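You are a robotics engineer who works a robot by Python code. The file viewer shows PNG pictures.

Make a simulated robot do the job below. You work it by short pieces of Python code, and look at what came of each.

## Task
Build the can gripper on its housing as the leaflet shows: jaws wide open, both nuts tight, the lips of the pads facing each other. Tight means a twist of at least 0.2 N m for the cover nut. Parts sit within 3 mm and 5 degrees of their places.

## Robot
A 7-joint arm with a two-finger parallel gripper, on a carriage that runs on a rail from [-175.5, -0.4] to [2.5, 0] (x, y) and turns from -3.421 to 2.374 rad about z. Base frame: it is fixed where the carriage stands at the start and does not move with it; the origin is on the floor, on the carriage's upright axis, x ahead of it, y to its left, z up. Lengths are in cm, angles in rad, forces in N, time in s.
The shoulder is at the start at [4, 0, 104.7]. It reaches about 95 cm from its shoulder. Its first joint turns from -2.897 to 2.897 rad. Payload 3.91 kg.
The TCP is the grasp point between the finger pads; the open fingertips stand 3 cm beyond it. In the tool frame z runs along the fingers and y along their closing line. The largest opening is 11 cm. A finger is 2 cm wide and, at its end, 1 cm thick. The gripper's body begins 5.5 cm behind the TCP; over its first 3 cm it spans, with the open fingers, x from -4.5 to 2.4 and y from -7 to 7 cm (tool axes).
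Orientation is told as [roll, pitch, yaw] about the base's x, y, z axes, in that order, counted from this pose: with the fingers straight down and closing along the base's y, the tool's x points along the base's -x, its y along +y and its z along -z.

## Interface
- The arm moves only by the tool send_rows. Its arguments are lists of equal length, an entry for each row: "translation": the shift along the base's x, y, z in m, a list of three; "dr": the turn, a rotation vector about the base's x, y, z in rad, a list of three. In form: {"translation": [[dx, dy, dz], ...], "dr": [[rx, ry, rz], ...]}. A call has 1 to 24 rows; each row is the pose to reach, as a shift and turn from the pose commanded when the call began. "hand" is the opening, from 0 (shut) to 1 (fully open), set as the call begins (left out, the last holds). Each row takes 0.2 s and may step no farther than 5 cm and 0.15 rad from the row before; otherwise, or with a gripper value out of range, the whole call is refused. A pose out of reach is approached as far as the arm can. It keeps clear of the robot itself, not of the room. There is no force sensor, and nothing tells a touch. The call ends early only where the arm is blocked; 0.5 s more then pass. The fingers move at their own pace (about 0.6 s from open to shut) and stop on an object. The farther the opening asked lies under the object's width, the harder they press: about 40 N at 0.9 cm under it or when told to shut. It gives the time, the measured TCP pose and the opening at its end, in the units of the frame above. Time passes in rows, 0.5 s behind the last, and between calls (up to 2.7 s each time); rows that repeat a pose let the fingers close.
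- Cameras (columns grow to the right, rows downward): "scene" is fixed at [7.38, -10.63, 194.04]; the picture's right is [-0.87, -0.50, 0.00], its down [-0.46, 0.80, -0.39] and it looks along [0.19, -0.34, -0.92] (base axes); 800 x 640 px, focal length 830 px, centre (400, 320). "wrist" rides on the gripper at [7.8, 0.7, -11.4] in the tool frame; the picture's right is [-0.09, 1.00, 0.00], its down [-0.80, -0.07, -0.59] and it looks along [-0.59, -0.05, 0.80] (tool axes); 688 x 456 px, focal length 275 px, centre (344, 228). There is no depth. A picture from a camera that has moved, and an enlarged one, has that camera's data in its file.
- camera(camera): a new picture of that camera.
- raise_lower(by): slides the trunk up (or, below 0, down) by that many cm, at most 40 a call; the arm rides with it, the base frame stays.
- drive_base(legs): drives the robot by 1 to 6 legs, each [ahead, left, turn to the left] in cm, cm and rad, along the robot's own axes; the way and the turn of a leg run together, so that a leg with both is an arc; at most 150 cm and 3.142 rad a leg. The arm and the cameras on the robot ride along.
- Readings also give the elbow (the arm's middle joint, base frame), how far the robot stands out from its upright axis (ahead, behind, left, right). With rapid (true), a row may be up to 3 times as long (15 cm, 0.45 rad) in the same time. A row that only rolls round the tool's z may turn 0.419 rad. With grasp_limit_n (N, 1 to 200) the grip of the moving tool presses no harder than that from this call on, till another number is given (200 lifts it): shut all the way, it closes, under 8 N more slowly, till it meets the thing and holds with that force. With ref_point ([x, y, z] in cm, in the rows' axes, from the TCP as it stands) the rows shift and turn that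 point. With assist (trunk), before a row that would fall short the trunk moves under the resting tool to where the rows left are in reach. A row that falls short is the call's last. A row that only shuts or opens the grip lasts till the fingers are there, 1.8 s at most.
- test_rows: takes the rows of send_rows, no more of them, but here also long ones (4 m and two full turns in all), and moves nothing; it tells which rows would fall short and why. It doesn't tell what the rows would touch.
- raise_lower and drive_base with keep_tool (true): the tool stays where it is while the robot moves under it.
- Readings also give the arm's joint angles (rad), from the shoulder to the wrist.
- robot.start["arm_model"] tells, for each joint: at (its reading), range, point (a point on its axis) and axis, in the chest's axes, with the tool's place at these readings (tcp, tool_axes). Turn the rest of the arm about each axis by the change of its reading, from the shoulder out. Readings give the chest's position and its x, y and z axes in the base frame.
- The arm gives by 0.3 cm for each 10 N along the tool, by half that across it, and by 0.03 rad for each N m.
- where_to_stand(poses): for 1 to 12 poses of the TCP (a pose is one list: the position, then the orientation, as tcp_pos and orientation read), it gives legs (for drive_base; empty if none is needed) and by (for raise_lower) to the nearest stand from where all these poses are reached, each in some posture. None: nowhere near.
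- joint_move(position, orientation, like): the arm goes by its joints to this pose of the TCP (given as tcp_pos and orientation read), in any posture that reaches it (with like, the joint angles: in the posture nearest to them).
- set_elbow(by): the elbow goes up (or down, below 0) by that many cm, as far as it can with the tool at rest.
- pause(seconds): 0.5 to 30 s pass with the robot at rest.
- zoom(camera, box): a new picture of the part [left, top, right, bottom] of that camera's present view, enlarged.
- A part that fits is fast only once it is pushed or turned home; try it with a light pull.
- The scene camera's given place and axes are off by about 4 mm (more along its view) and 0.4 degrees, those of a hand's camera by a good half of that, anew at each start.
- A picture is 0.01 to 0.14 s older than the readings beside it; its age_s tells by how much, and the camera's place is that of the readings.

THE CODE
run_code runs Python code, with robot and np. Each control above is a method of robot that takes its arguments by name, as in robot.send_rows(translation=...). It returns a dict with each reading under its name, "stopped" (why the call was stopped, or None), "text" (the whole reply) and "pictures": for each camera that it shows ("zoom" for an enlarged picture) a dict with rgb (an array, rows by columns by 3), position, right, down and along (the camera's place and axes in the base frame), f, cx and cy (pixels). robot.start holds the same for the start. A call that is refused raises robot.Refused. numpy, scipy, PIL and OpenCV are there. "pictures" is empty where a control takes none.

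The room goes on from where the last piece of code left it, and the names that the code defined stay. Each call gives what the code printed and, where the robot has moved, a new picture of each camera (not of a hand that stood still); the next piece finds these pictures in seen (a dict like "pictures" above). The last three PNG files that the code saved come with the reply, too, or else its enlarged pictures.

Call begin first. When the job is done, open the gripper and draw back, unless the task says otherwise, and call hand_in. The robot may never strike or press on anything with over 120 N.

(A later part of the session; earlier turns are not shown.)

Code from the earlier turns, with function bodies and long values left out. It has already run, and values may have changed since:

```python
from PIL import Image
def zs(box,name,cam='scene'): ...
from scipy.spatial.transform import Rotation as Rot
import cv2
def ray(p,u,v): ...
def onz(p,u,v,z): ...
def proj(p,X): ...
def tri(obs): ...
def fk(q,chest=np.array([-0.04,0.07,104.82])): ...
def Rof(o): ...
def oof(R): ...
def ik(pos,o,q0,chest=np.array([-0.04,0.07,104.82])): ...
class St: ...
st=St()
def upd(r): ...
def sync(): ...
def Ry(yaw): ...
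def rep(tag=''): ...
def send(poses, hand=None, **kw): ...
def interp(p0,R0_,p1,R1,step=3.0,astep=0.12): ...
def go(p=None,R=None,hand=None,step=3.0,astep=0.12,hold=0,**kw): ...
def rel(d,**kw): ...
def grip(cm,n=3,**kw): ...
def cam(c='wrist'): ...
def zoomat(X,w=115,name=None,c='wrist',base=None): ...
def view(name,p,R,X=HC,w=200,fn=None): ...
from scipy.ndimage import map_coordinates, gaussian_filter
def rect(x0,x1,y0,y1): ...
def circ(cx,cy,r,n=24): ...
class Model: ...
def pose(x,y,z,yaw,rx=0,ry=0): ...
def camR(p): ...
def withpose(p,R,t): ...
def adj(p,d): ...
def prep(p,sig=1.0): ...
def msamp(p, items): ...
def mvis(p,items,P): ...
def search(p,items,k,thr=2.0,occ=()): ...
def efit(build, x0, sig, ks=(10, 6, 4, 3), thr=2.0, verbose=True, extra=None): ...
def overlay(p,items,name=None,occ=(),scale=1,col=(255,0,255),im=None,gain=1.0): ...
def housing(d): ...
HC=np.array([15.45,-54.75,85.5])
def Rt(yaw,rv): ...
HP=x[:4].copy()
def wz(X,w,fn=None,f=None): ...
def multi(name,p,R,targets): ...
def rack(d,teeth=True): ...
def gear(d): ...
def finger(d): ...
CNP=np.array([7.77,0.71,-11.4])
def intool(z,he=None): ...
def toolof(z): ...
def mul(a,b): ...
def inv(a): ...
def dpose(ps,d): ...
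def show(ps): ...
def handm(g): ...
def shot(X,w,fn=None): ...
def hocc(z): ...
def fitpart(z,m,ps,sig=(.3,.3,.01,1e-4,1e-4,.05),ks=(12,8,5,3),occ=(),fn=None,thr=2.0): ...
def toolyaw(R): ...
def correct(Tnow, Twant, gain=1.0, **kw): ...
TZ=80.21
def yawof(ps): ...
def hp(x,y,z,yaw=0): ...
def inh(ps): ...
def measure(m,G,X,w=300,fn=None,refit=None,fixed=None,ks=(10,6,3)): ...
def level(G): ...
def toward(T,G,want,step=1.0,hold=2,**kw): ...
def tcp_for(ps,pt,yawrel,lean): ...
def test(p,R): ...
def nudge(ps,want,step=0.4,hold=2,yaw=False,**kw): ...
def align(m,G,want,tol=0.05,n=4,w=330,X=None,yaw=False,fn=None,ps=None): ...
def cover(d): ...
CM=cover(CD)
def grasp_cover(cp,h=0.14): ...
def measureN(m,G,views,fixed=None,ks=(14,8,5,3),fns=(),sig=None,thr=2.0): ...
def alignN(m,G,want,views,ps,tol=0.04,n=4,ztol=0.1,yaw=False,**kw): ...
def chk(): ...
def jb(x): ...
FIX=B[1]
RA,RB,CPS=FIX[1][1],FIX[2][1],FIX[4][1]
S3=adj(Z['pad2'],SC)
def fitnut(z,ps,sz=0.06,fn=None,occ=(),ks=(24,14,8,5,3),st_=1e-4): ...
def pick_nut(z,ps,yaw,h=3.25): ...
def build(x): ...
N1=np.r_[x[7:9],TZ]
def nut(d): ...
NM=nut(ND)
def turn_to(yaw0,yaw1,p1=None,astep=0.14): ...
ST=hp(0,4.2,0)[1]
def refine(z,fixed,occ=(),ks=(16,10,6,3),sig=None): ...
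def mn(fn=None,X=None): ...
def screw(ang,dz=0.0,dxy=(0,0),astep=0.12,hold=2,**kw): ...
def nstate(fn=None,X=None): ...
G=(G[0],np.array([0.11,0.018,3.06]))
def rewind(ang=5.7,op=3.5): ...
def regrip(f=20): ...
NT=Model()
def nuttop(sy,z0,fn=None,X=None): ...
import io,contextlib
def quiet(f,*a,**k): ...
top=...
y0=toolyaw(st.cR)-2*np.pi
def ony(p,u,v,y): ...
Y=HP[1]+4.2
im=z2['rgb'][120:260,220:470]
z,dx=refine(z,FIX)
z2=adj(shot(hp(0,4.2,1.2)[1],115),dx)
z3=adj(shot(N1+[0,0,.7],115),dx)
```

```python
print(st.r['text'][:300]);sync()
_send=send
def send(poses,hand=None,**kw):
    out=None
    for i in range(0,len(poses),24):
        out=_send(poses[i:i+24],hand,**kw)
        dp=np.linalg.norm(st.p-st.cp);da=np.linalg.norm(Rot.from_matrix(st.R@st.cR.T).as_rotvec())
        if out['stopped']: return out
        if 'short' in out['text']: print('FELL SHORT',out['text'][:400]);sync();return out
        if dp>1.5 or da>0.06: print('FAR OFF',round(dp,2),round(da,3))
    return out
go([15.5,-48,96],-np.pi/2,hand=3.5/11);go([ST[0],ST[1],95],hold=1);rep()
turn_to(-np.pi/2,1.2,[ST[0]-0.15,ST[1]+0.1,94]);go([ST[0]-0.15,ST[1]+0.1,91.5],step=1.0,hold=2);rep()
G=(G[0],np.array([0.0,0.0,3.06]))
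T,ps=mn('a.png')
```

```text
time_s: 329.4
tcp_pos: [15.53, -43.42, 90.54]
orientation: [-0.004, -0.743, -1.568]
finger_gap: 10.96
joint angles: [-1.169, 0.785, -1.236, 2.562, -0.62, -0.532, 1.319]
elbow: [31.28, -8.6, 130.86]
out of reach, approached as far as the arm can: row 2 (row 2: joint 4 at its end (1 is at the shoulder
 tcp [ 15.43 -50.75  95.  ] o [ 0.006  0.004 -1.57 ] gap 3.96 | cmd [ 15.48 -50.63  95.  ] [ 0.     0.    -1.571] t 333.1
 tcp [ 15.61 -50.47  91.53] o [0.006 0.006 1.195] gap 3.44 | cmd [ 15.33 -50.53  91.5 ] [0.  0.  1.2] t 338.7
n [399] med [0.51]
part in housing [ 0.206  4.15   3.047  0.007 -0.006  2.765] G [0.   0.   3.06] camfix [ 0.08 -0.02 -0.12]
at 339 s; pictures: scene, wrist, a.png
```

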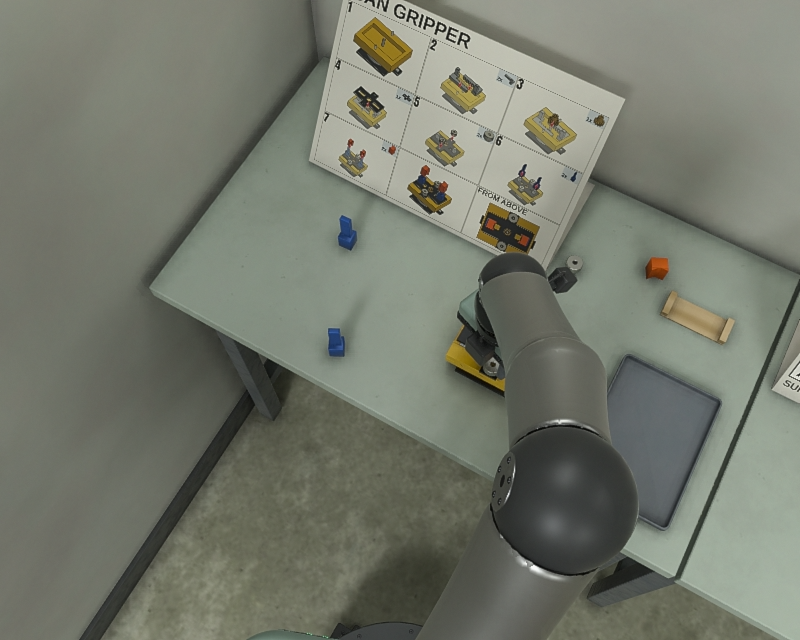

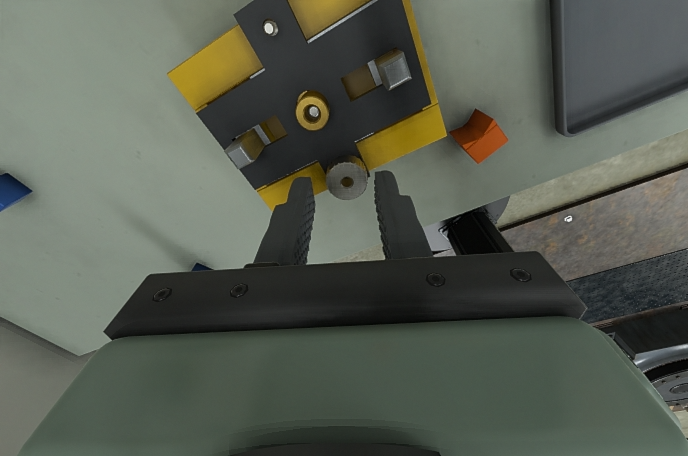

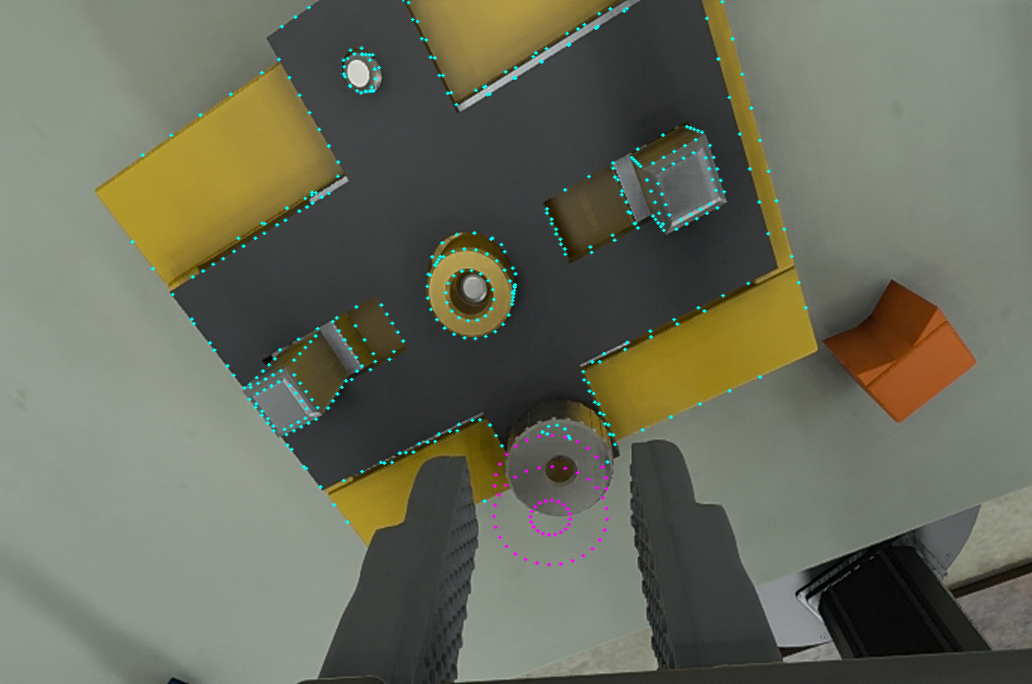

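```python
def rebase(T): st.cp=T[1].copy();st.cR=T[0].copy()
rebase(T)
go(hp(0,4.2,3.95)[1],1.2,step=0.5,hold=2)
top,lag0=quiet(nuttop,4.2,2.4)
regrip(32);top,lag=quiet(nuttop,4.2,2.4);ims=[st.z2['rgb']]
for i in range(3):
    screw(-0.04,hold=2);top,lag=quiet(nuttop,4.2,2.4);ims.append(st.z2['rgb'])
    if lag-lag0>0.014: break
Image.fromarray(np.vstack([(255*(im[30:170,150:550]/255.)**.7).astype(np.uint8) for im in ims])).resize((1000,350*len(ims)),Image.BICUBIC).save('a.png')
```

```text
>> nut top [-0.004  4.203  2.386] tip z 0.91 press -0.04 lag 0.0051 0.005 gap 3.44 in hand [-0.09 -0.13  1.52]
>> nut top [-0.004  4.204  2.383] tip z 0.91 press -0.04 lag 0.0056 0.004 gap 2.38 in hand [-0.09  0.02  1.52]
>> nut top [-0.004  4.203  2.392] tip z 0.91 press -0.04 lag 0.0112 0.011 gap 2.38 in hand [-0.05  0.02  1.52]
>> nut top [-0.005  4.202  2.387] tip z 0.9 press -0.05 lag 0.0131 0.014 gap 2.37 in hand [-0.02  0.02  1.51]
>> nut top [-0.004  4.202  2.397] tip z 0.91 press -0.04 lag 0.0083 0.007 gap 2.36 in hand [-0.05  0.02  1.51]
at 344 s; pictures: scene, wrist, a.png
```

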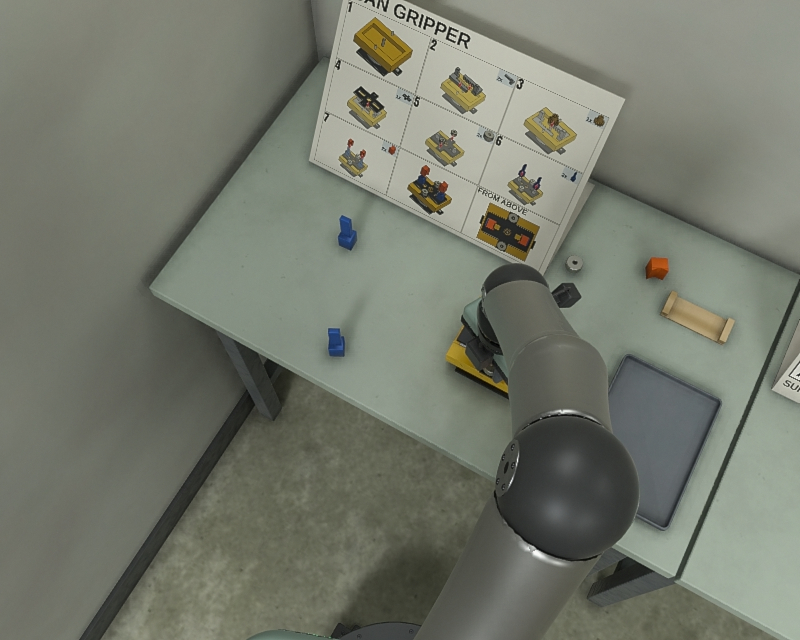

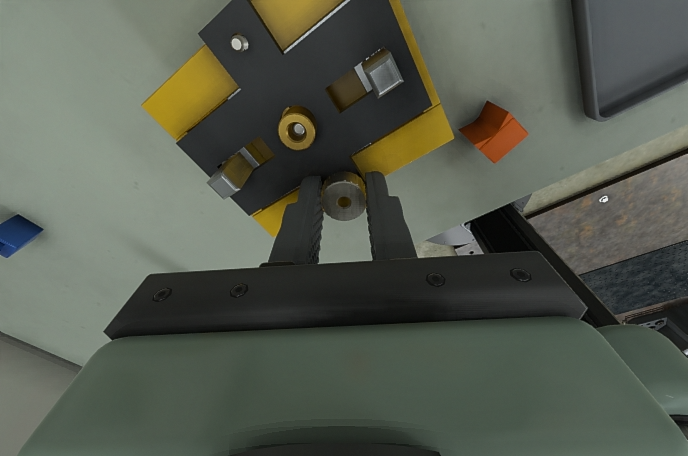

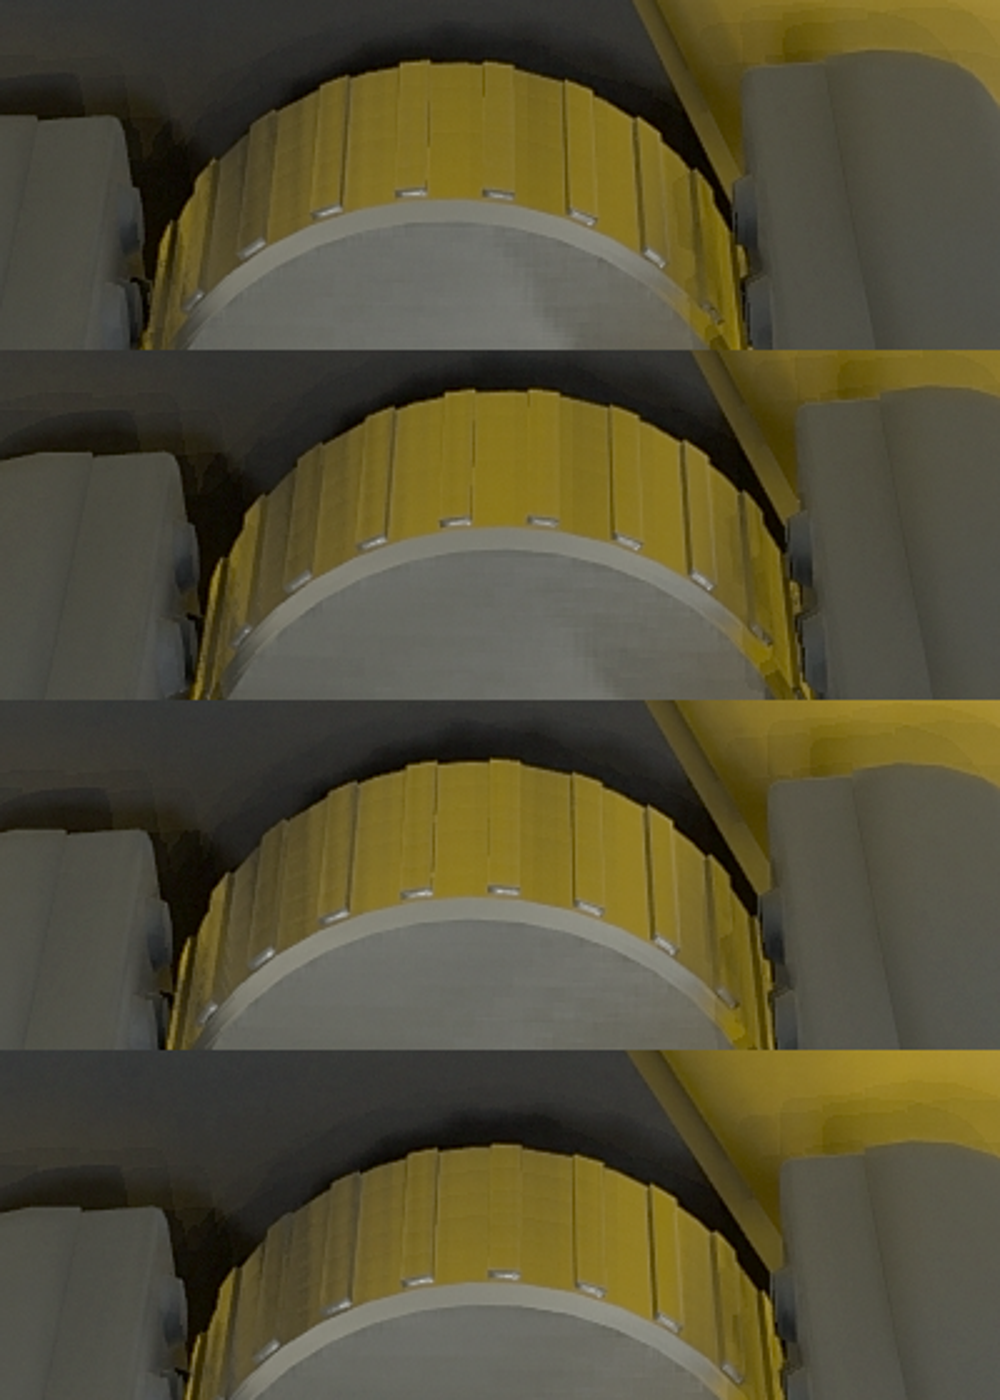

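```python
def unwrap(z2,sy,top):
    p=fitpart(z2,NT,hp(0,sy,top),sig=(.03,.03,.005,1e-4,1e-4,1e-4),ks=(10,6,3));c=p[1]
    d=z2['position']-c;a0=np.arctan2(d[1],d[0])
    th=a0+np.linspace(-0.785,0.785,360);zz=np.linspace(0.0,-1.2,60)
    P=np.stack(np.broadcast_arrays(c[0]+1.28*np.cos(th)[None],c[1]+1.28*np.sin(th)[None],c[2]+zz[:,None]),-1)
    uv=proj(z2,P)-0.5
    U=np.stack([map_coordinates(z2['rgb'][...,k].astype(float),[uv[...,1],uv[...,0]],order=1) for k in range(3)],-1)
    s=U[4:11,:,2].max(0);s=s-gaussian_filter(s,30)
    f=(s*np.hanning(360)*np.exp(24j*th)).sum()
    return (np.angle(f)/24),U
def twist(sy,top=2.39):
    s=io.StringIO()
    with contextlib.redirect_stdout(s):
        t,lag=nuttop(sy,top);a,U=unwrap(st.z2,sy,top)
    print('cmd yaw',round(toolyaw(st.cR),3),'lag',round(lag,4),'read lag',round((toolyaw(st.R)-toolyaw(st.cR)+np.pi)%(2*np.pi)-np.pi,4),'nut phase',round(a,4),'top',t,'gap',st.gap);return U
Us=[twist(4.2)]
grip(0,3,grasp_limit_n=200);Us.append(twist(4.2))
for a in(-0.1,-0.1,-0.3):
    screw(a,hold=0);Us.append(twist(4.2))
Image.fromarray(np.vstack(Us).astype(np.uint8)).resize((1080,180*len(Us)),Image.BICUBIC).save('a.png')
```

```text
cmd yaw 1.08 lag 0.0083 read lag 0.007 nut phase -0.0919 top 2.398 gap 2.36
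cmd yaw 1.08 lag 0.0035 read lag 0.003 nut phase -0.0938 top 2.393 gap 2.35
cmd yaw 0.98 lag 0.0123 read lag 0.01 nut phase -0.1008 top 2.407 gap 2.34
cmd yaw 0.88 lag 0.0155 read lag 0.014 nut phase 0.1168 top 2.389 gap 2.34
cmd yaw 0.58 lag 0.0172 read lag 0.016 nut phase 0.102 top 2.376 gap 2.34
at 347 s; pictures: scene, wrist, a.png
```

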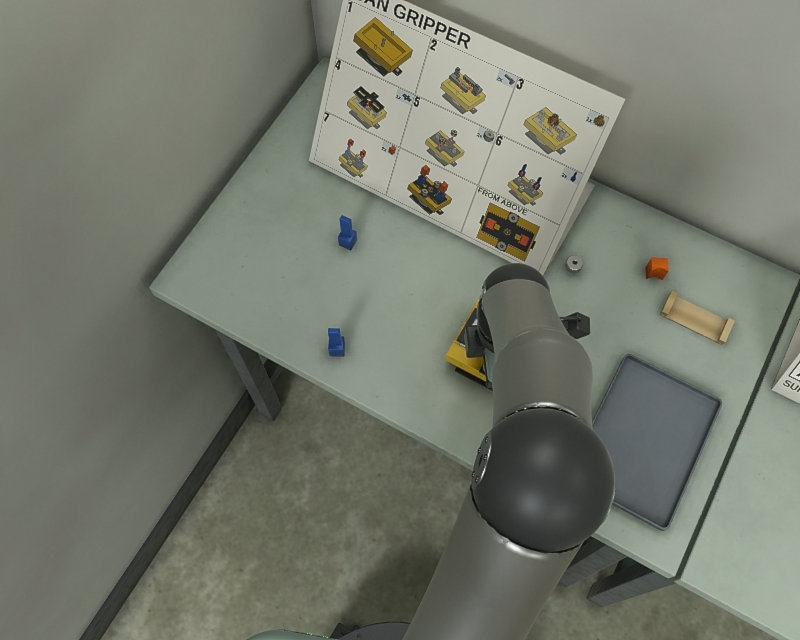

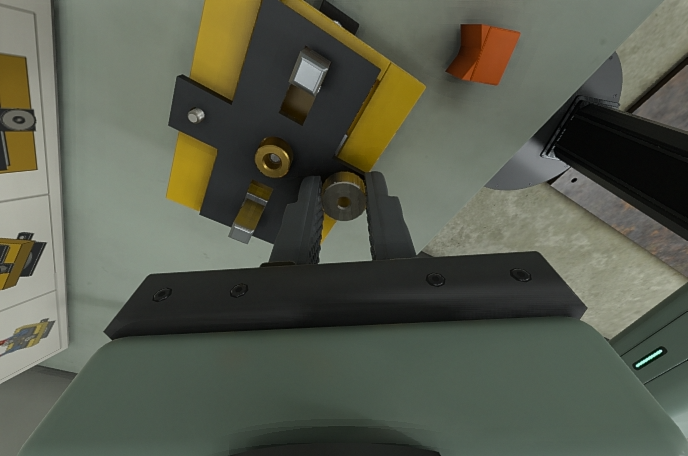

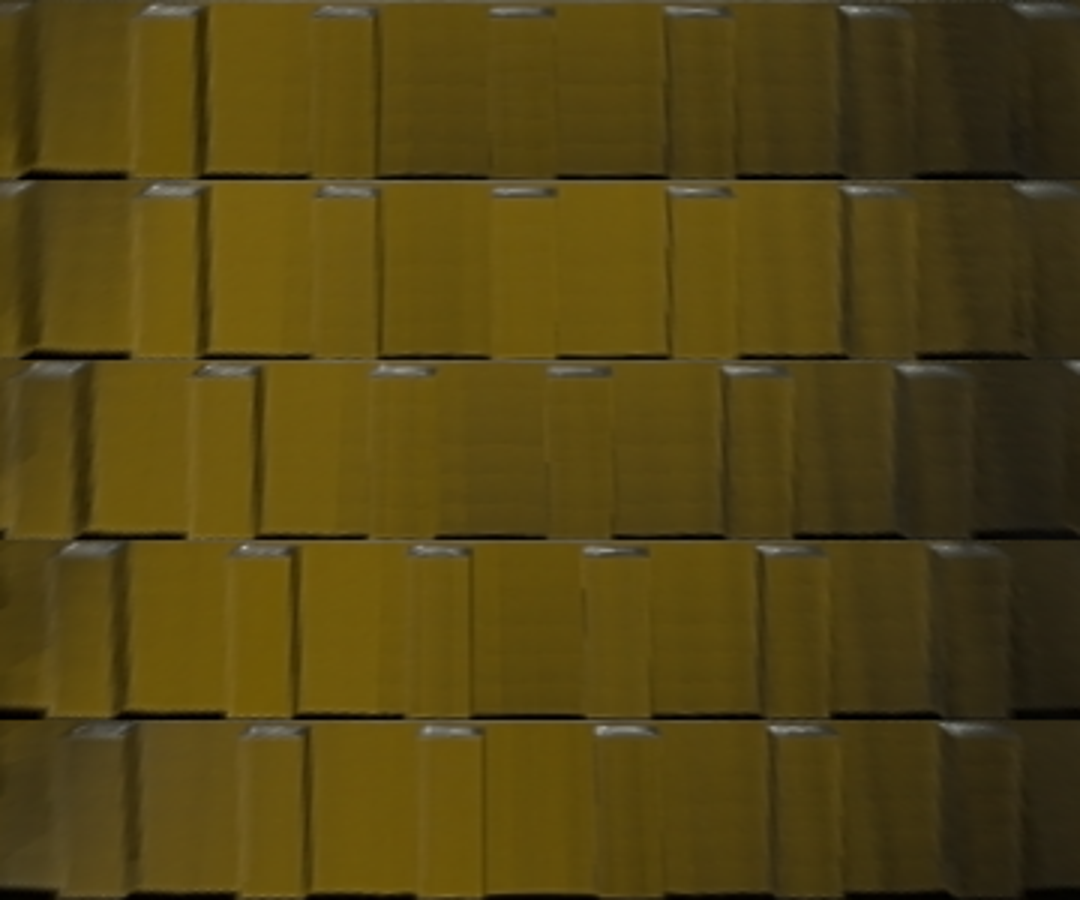

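```python
Us=[]
for a in(-0.12,-0.12):
    screw(a,hold=0);Us.append(twist(4.2))
grip(3.5,3);Us.append(twist(4.2))
```

```text
cmd yaw 0.46 lag 0.0177 read lag 0.016 nut phase -0.0091 top 2.416 gap 2.34
cmd yaw 0.34 lag 0.0176 read lag 0.019 nut phase -0.121 top 2.415 gap 2.34
cmd yaw 0.34 lag 0.0059 read lag 0.006 nut phase -0.1253 top 2.399 gap 3.51
at 349 s; pictures: scene, wrist, 594_zoom.png, 597_zoom.png, 599_zoom.png
```

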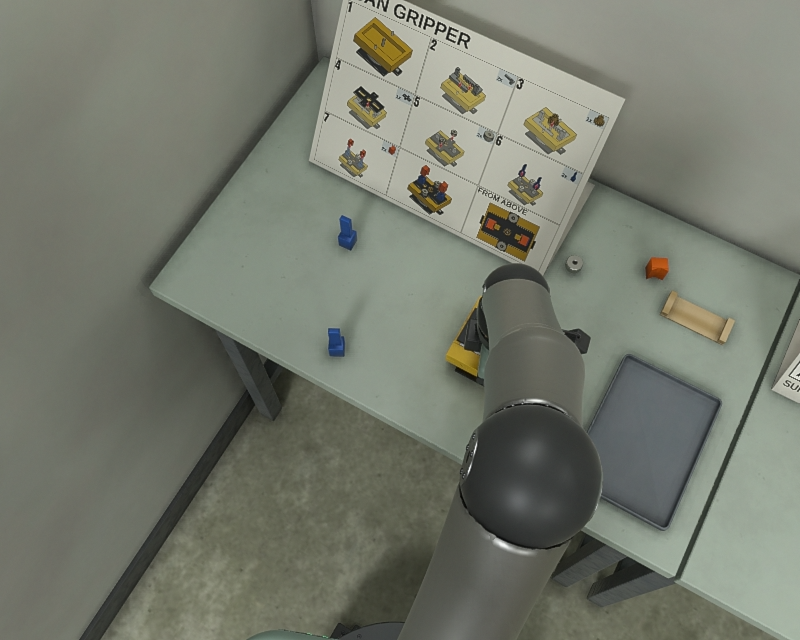

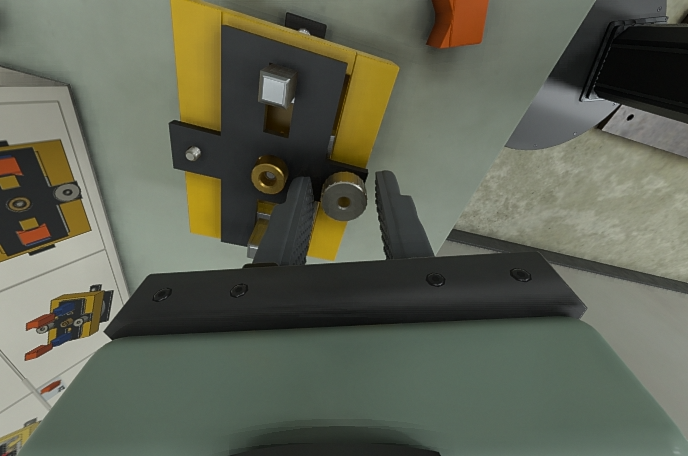

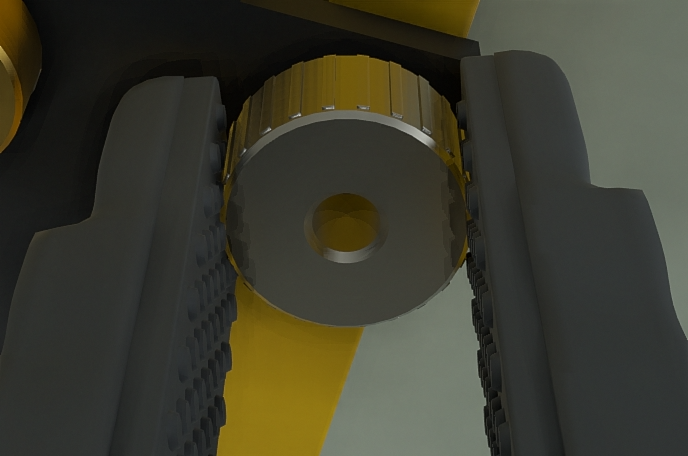

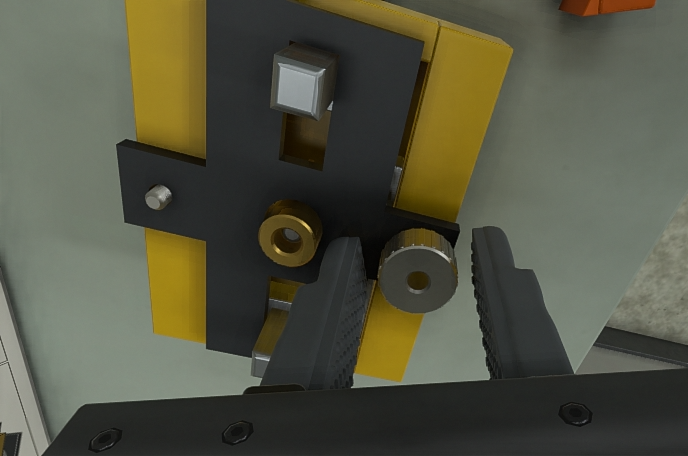

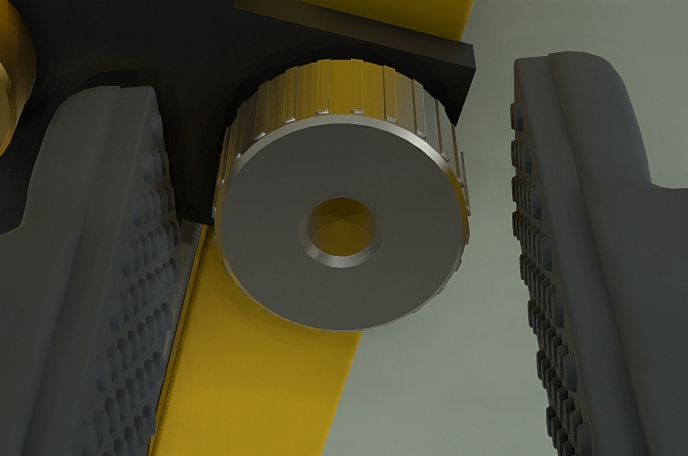

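```python
regrip(20);top,lag=quiet(nuttop,4.2,2.4)
rel([0,0,0.35],step=0.12,hold=2);top,lag=quiet(nuttop,4.2,2.4)
rel([0,0,-0.35],step=0.2,hold=1);grip(3.8,3);rel([0,0,5],step=1.0)
def nut2m():
    m=Model();m.circle(0,0,1.19,1.8,28);m.circle(0,0,0.42,1.8,20);m.circle(0,0,1.26,0.57,28)
    m.solid(circ(0,0,1.25,32),0.57,1.71);m.solid(circ(0,0,1.19,32),0.5,1.8);m.solid(circ(0,0,0.88,16),0,0.6);return m
NM=nut2m();NUT_N=hp(0,4.2,0.6);FIX=FIX[:5]+[(NM,NUT_N)]
c=onz(S3,106,172,TZ+1.8);print(c)
N1=np.r_[c[:2],TZ]
Rg,pg=tcp_for(pose(*N1,0),[0,0,0.62],0.0,-0.4);print(pg,oof(Rg),'body',(pg+Rg@[-4.5,0,-5.5]).round(1),'cam',(pg+Rg@CNP).round(1))
go([8,-60,97],0.0);go([6,-68,95],Rg);go(pg-5*Rg[:,2],Rg,step=1.5,hold=2);rep()
z=shot(N1+[0,0,1],115);ps=fitnut(z,pose(*N1,0),fn='a.png');print(show(ps))
```

```text
>> nut top [0.004 4.195 2.402] tip z 0.9 press -0.05 lag 0.0067 0.008 gap 2.38 in hand [-0.06  0.02  1.5 ]
>> nut top [0.004 4.195 2.401] tip z 0.9 press -0.4 lag 0.0073 0.008 gap 2.38 in hand [-0.06  0.02  1.5 ]
[ 12.64193447 -73.52987992  82.01      ]
[ 11.47367944 -73.52987992  83.59318298] [ 0.  -0.4  0. ] body [ 13.5 -73.5  90.4] cam [ -0.1 -72.8  91.1]
 tcp [  9.24 -73.62  88.07] o [-0.006 -0.402  0.004] gap 3.76 | cmd [  9.53 -73.53  88.2 ] [ 0.  -0.4  0. ] t 359.2
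n [63] med [0.55]
[ 12.575 -73.57   80.102   0.      0.      0.   ]
at 359 s; pictures: scene, wrist, a.png
```

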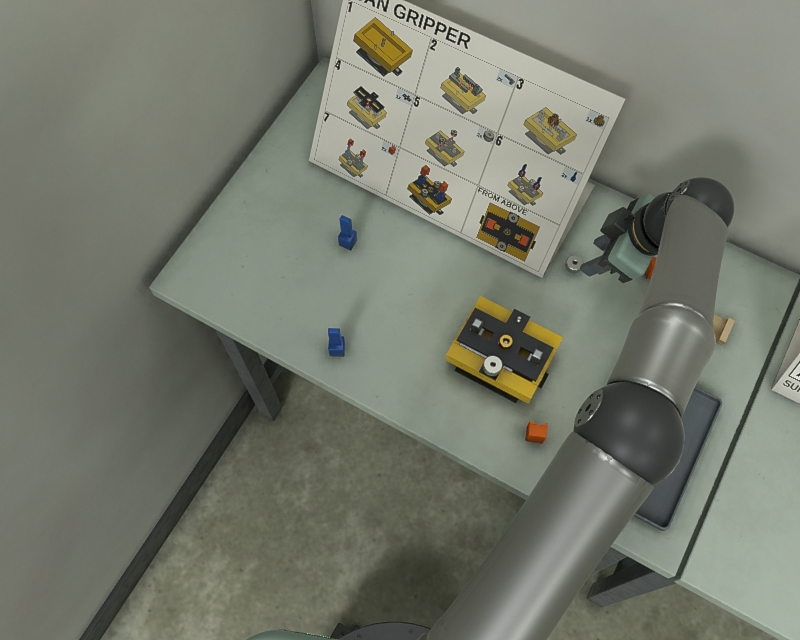

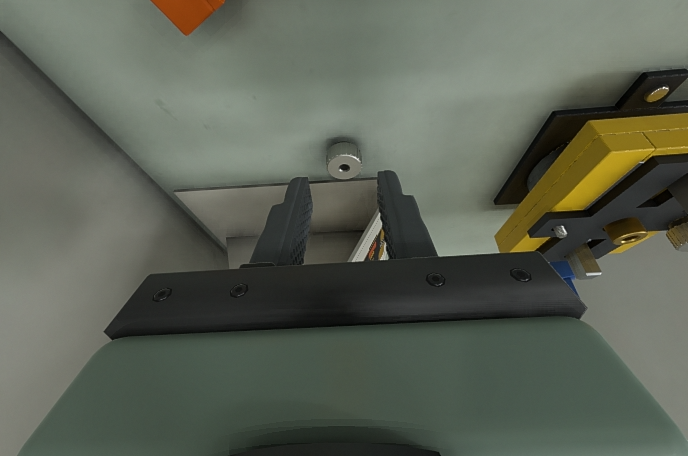

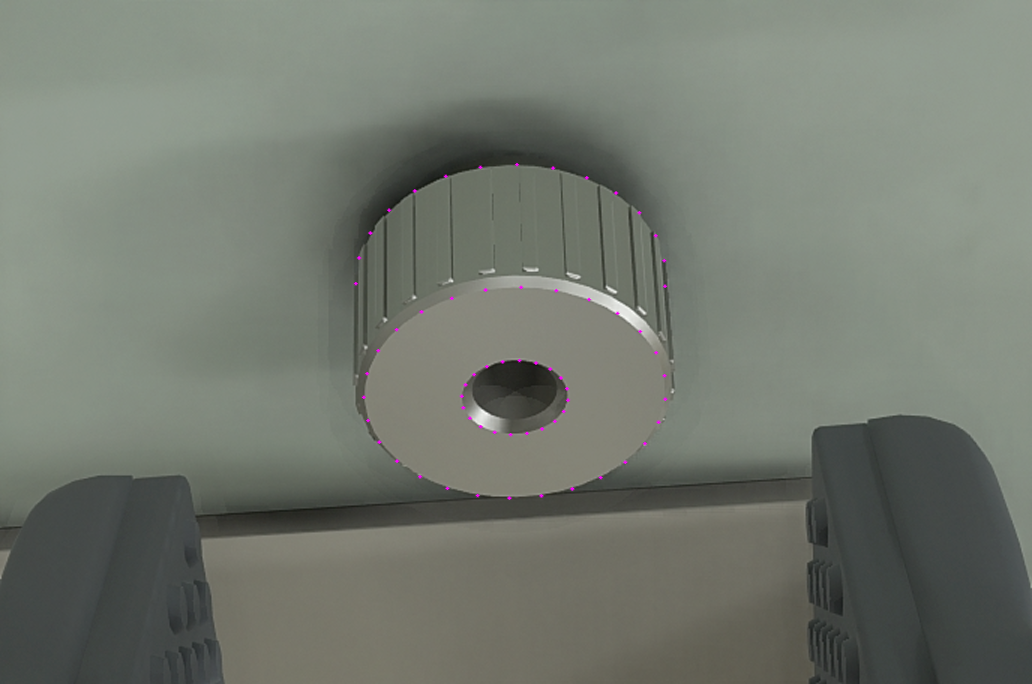

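```python
T=toolof(z);Rg,pg=tcp_for(ps,[0.22,0,0.66],0.0,-0.4)
correct(T,(Rg,pg-1.0*Rg[:,2]),step=0.8,hold=2)
z=shot(N1+[0,0,1],125);ps=fitnut(z,pose(*ps[1][:2],TZ,0));T=toolof(z);Rg,pg=tcp_for(ps,[0.22,0,0.66],0.0,-0.4);print(show(ps),(T[1]-pg).round(2))
go(st.cp+pg-T[1],step=0.4,hold=2)
z=shot(N1+[0,0,1],125);ps=fitnut(z,pose(*ps[1][:2],TZ,0));T=toolof(z);Rg,pg=tcp_for(ps,[0.22,0,0.66],0.0,-0.4);print(show(ps),(T[1]-pg).round(2))
assert np.abs(T[1]-pg).max()<0.25
grip(0,6,grasp_limit_n=25);rep();zg=st.cp[2]
rel([-0.5,0,1.0],step=0.4,hold=1);z=shot(N1+[-.5,0,2],125,'a.png');rep()
```

```text
n [62] med [0.56]
[ 12.608 -73.817  80.06    0.      0.     -0.   ] [-0.4   0.01  0.92]
n [61] med [0.55]
[ 12.6   -73.766  80.06    0.      0.      0.   ] [0.02 0.01 0.08]
 tcp [ 11.45 -73.54  83.59] o [ 0.002 -0.402 -0.006] gap 2.38 | cmd [ 11.75 -73.55  83.64] [ 0.006 -0.396 -0.005] t 364.0
 tcp [ 11.01 -73.52  84.45] o [ 0.002 -0.402 -0.006] gap 2.38 | cmd [ 11.25 -73.55  84.64] [ 0.006 -0.396 -0.005] t 364.9
at 365 s; pictures: scene, wrist, a.png
```

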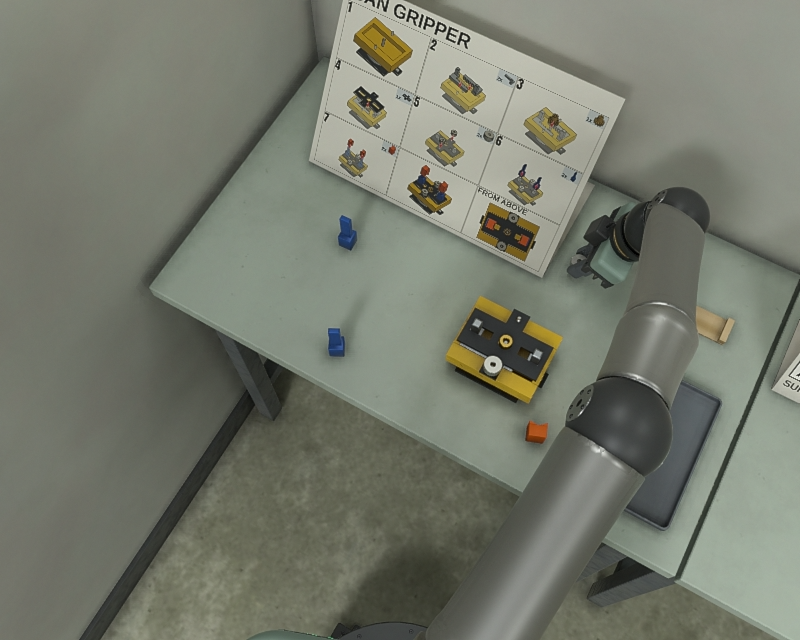

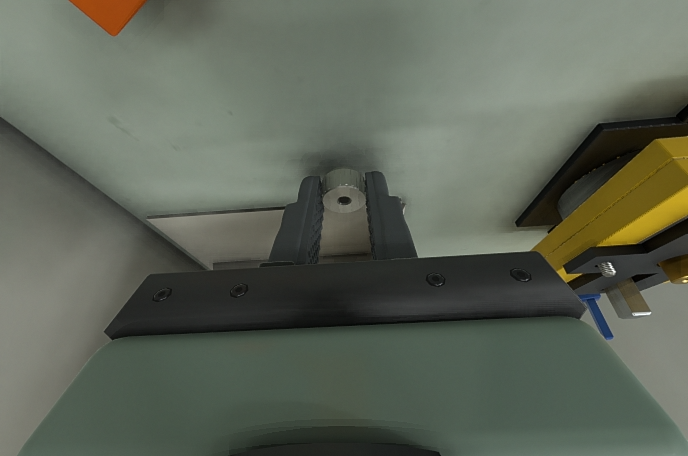

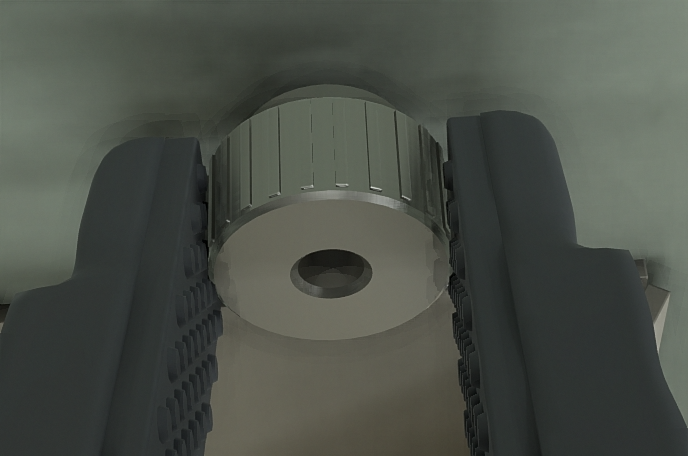

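```python
rel([-7.6,2,0.5],step=1.5);rel([0,5,0],step=1.5);go([st.cp[0],st.cp[1],zg-0.02],step=0.3,hold=2);rep()
Np=ps[1]+[-8.1,7,0];Np[2]=TZ
grip(3.8,3);rel([-1,0,6],step=1.2)
go([Np[0],Np[1],92],-np.pi/2);go([Np[0],Np[1],87.5],step=1.5,hold=2);rep()
z=shot(Np+[0,0,1],115);ps=fitnut(z,pose(*Np,0));print(show(ps));T=toolof(z);print(oof(T[0]).round(4));rebase(T)
z,ps=quiet(pick_nut,z,ps,-np.pi/2,3.35)
```

```text
tcp [  3.31 -66.5   83.63] o [ 0.002 -0.4   -0.008] gap 2.38 | cmd [  3.65 -66.55  83.62] [ 0.006 -0.396 -0.005] t 369.5
 tcp [  3.99 -66.6   87.47] o [-0.004 -0.006 -1.566] gap 3.8 | cmd [  4.5  -66.77  87.5 ] [ 0.     0.    -1.571] t 376.4
n [58] med [0.53]
[  4.498 -66.573  80.203  -0.     -0.      0.   ]
[-0.0036 -0.0064 -1.5676]
[  4.497 -66.574  80.2    -0.     -0.      0.   ]
[  4.4   -66.646  80.206  -0.     -0.      0.   ] err [ 0.18 -0.05  0.72] tcp [  4.56 -66.56  84.15]
[  4.452 -66.493  80.126   0.     -0.      0.   ] err [ 0.03 -0.06 -0.14] tcp [  4.32 -66.51  83.36]
[  4.479 -66.691  80.162   0.     -0.      0.   ] err [-0.09 -0.01 -0.05] tcp [  4.2  -66.49  83.43]
at 380 s; pictures: scene, wrist, a.png
```

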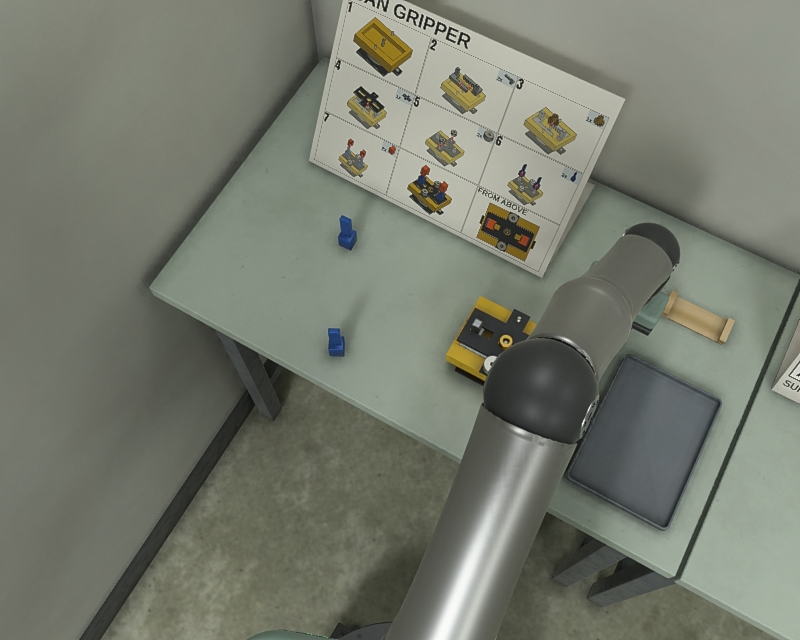

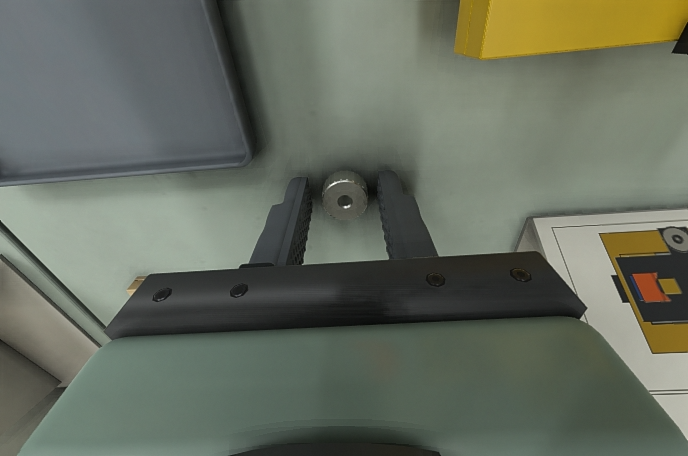

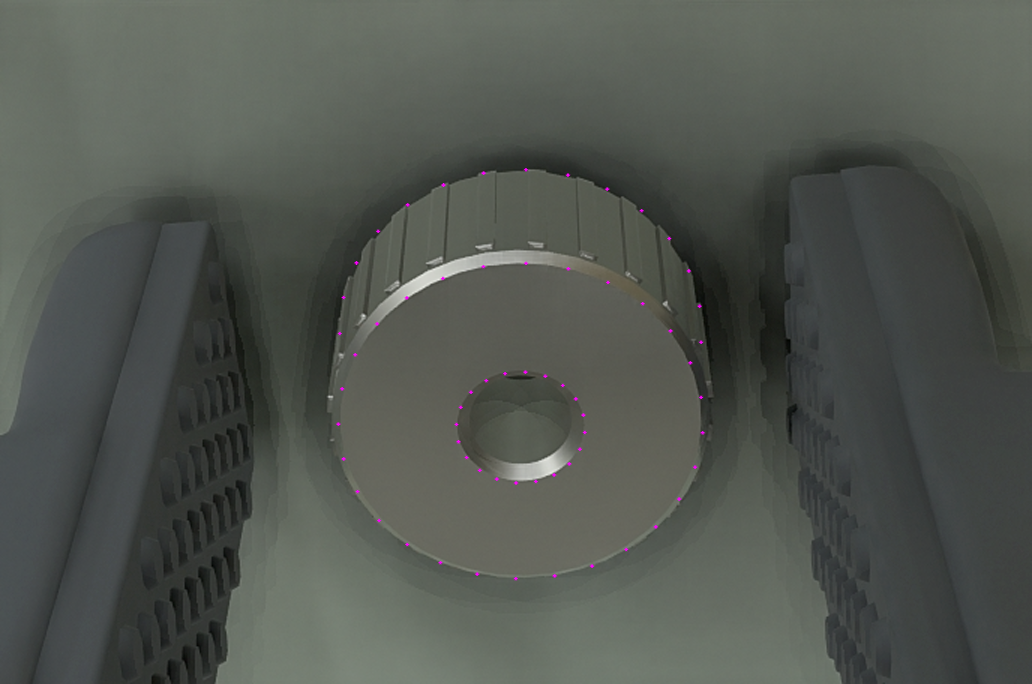

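```python
def ntm(rt,rb):
    m=Model();m.circle(0,0,rt,0,40);m.circle(0,0,rb,0,24);return m
zc=st.z2
x,sd=efit(lambda x:[(zc,[(ntm(x[3],x[4]),hp(*x[:3]))],hocc(zc))],[0,4.2,2.4,1.19,0.42],[.01,.01,.02,.05,.03],ks=(8,5,3));print(x.round(3),sd.round(3))
NT2=ntm(x[3],x[4])
grip(0,6,grasp_limit_n=25);rep()
z=shot(ps[1]+[0,0,1.4],125);T=toolof(z)
p=fitpart(z,NT2,pose(ps[1][0]-0.08,ps[1][1],TZ+1.8,0),sig=(.2,.2,.08,1e-4,1e-4,1e-4),ks=(20,12,6,3),fn='a.png');print(show(p),mul(inv(T),p)[1].round(3))
G=level(mul(inv(T),pose(p[1][0],p[1][1],p[1][2]-1.8,0)));print(G[1])
```

```text
n [55] med [0.35]
[0.006 4.198 2.414 1.196 0.407] [0.008 0.005 0.013 0.005 0.007]
 tcp [  4.2  -66.49  83.43] o [-0.002  0.003 -1.572] gap 2.38 | cmd [  4.3  -66.48  83.73] [-0.     0.    -1.571] t 381.7
n [56] med [0.58]
[  4.42  -66.722  81.923   0.     -0.     -0.   ] [-0.025  0.032  1.553]
[-0.03113546  0.03358888  3.353181  ]
at 382 s; pictures: scene, wrist, a.png
```

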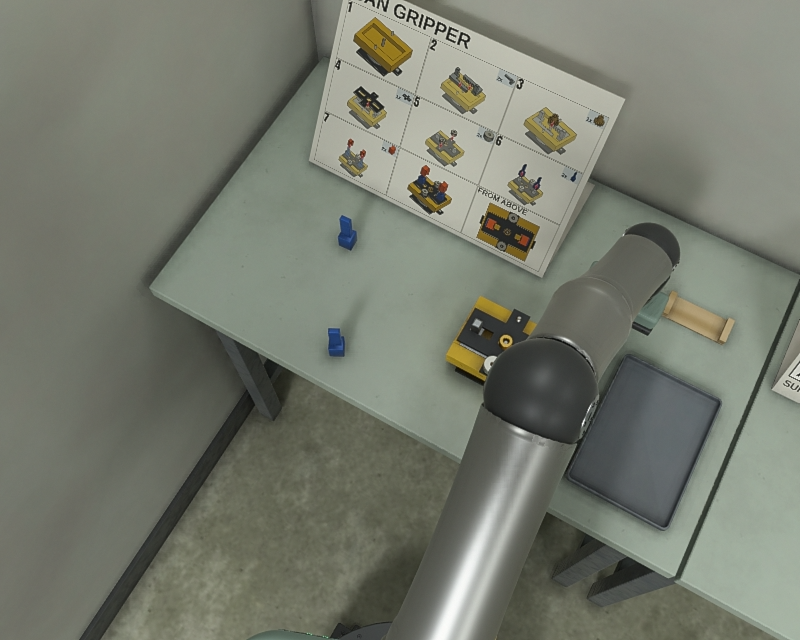

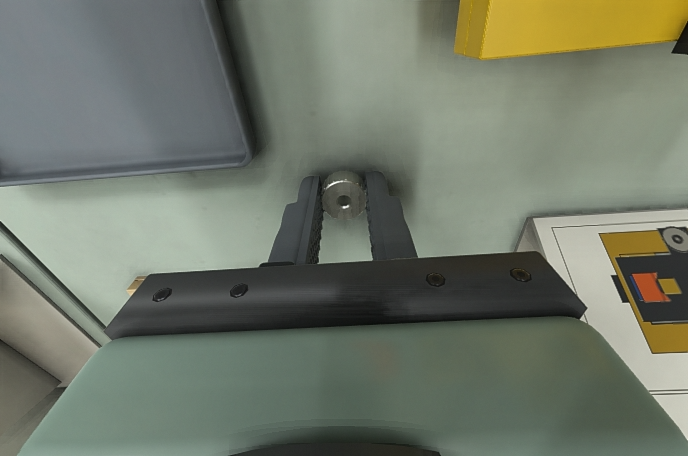

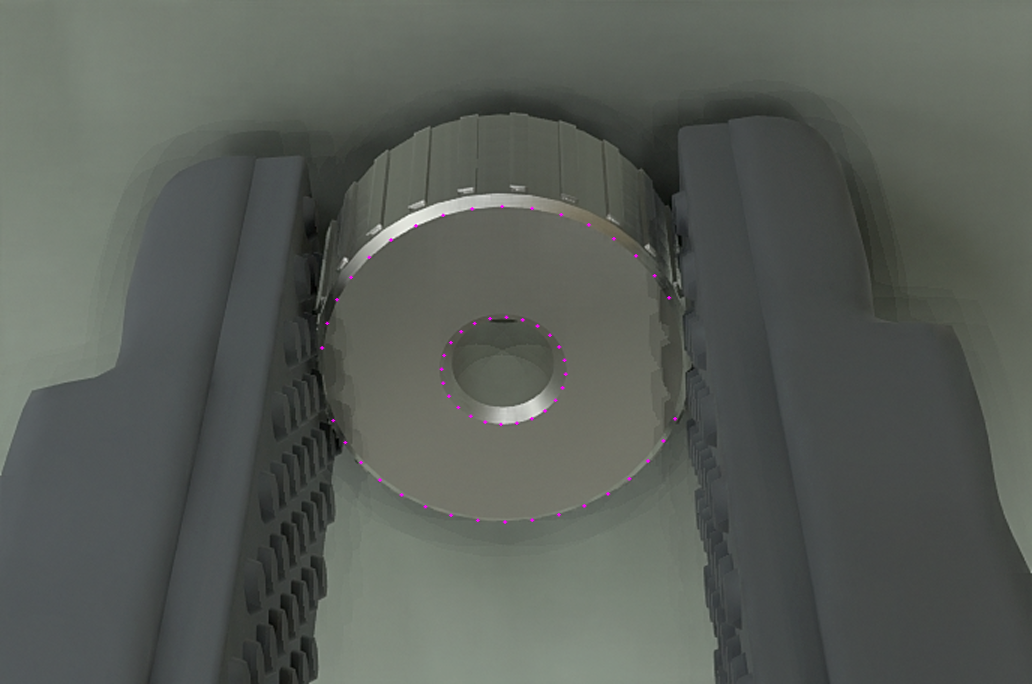

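```python
G=(G[0],np.array([0.0,0.03,3.30]))
rel([0,0,1.0],step=0.5);go([st.cp[0],st.cp[1],95],step=2)
ST=hp(0,-4.2,0)[1];XN=HC+[0,-1.5,0]
turn_to(-np.pi/2,-0.35,[ST[0],ST[1],95])
go([ST[0],ST[1],HP[2]+2.0+3.3],step=1.2,hold=2);rep()
T,ps=mn();print(oof(T[0]).round(4));rebase(T)
go(st.cp+hp(0,-4.2,1.6)[1]-ps[1],-0.35,step=0.4,hold=2);T,ps=mn('a.png');rep();print(oof(T[0]).round(4))
```

```text
tcp [ 15.53 -59.22  90.57] o [ 0.001  0.002 -0.352] gap 2.38 | cmd [ 15.49 -59.03  90.83] [ 0.    0.   -0.35] t 387.7
n [395] med [0.45]
part in housing [ 0.161 -4.359  1.813  0.001  0.001  1.222] G [0.   0.03 3.3 ] camfix [ 0.05 -0.05 -0.04]
[-0.001   0.0013 -0.3508]
n [395] med [0.5]
part in housing [ 0.043 -4.139  1.689  0.     0.002  1.221] G [0.   0.03 3.3 ] camfix [-0.02  0.   -0.1 ]
 tcp [ 15.38 -58.95  90.59] o [-0.001  0.002 -0.352] gap 2.38 | cmd [ 15.48 -59.05  90.43] [ 0.    0.   -0.35] t 388.4
[-0.0023  0.0004 -0.3514]
at 388 s; pictures: scene, wrist, a.png
```

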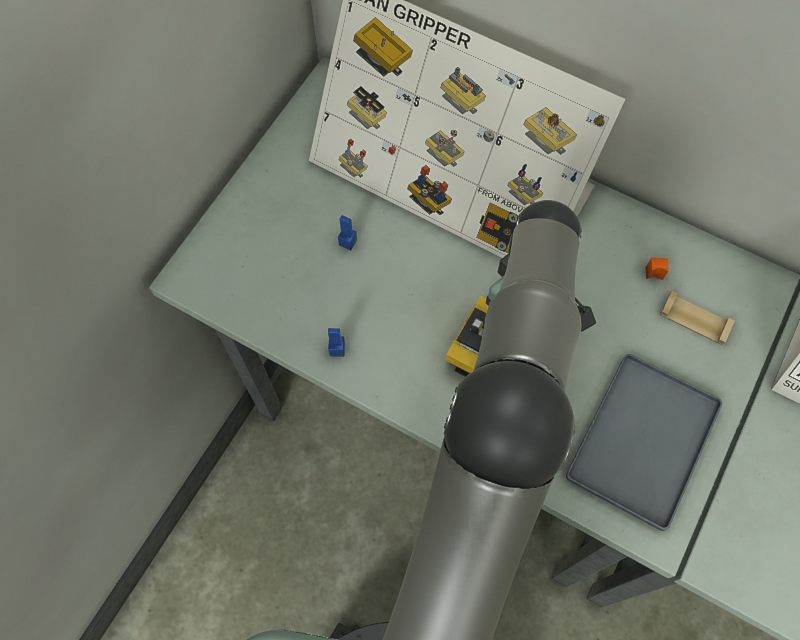

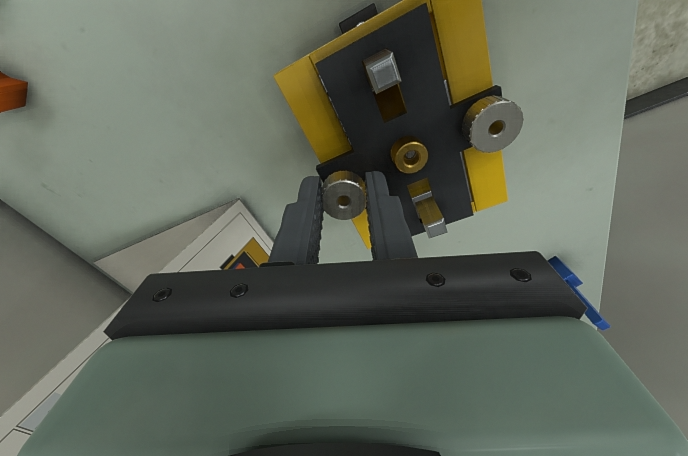

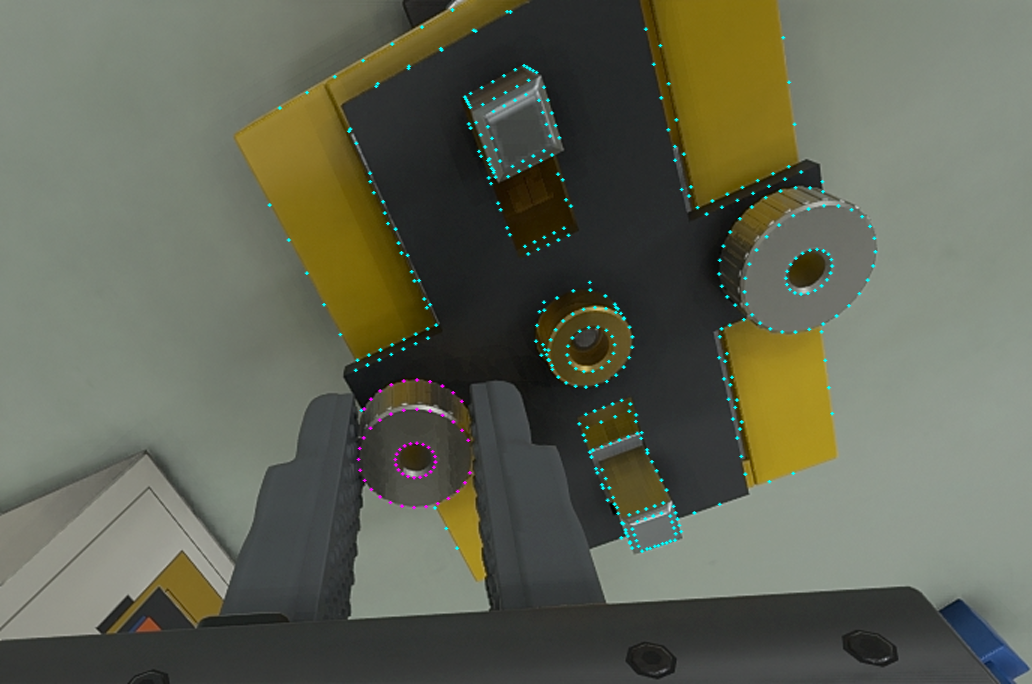

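```python
e=ps[1]-hp(0,-4.2,0)[1]
rel([-0.5*e[0],-0.5*e[1],0],hold=0)
go([st.cp[0],st.cp[1],HP[2]+0.72+3.3],step=0.1,hold=2);T,ps=nstate()
h=inh(ps);assert h[2]<1.12 and abs(h[0])<0.12 and abs(h[1]+4.2)<0.12
screw(-1.3,dz=-0.02);top,lag=quiet(nuttop,-4.2,2.76)
screw(-2.6,dz=-0.04);top,lag=quiet(nuttop,-4.2,2.72,'a.png');print(st.q)
```

```text
n [382] med [0.43]
part in housing [-0.011 -4.177  1.16  -0.     0.002  1.222] G [0.   0.03 3.3 ] camfix [ 0.11 -0.11 -0.08]
   press 0.44 lag 0.0 -0.0007 j7 -0.981 gap 2.37 cmd [ 15.46 -59.08  89.55]
Traceback (most recent call last):
  File "code84", line 5, in <module>
    h=inh(ps);assert h[2]<1.12 and abs(h[0])<0.12 and abs(h[1]+4.2)<0.12
                     ^^^^^^^^^^^^^^^^^^^^^^^^^^^^^^^^^^^^^^^^^^^^^^^^^^^
AssertionError
at 391 s; pictures: scene, wrist, 667_zoom.png
```

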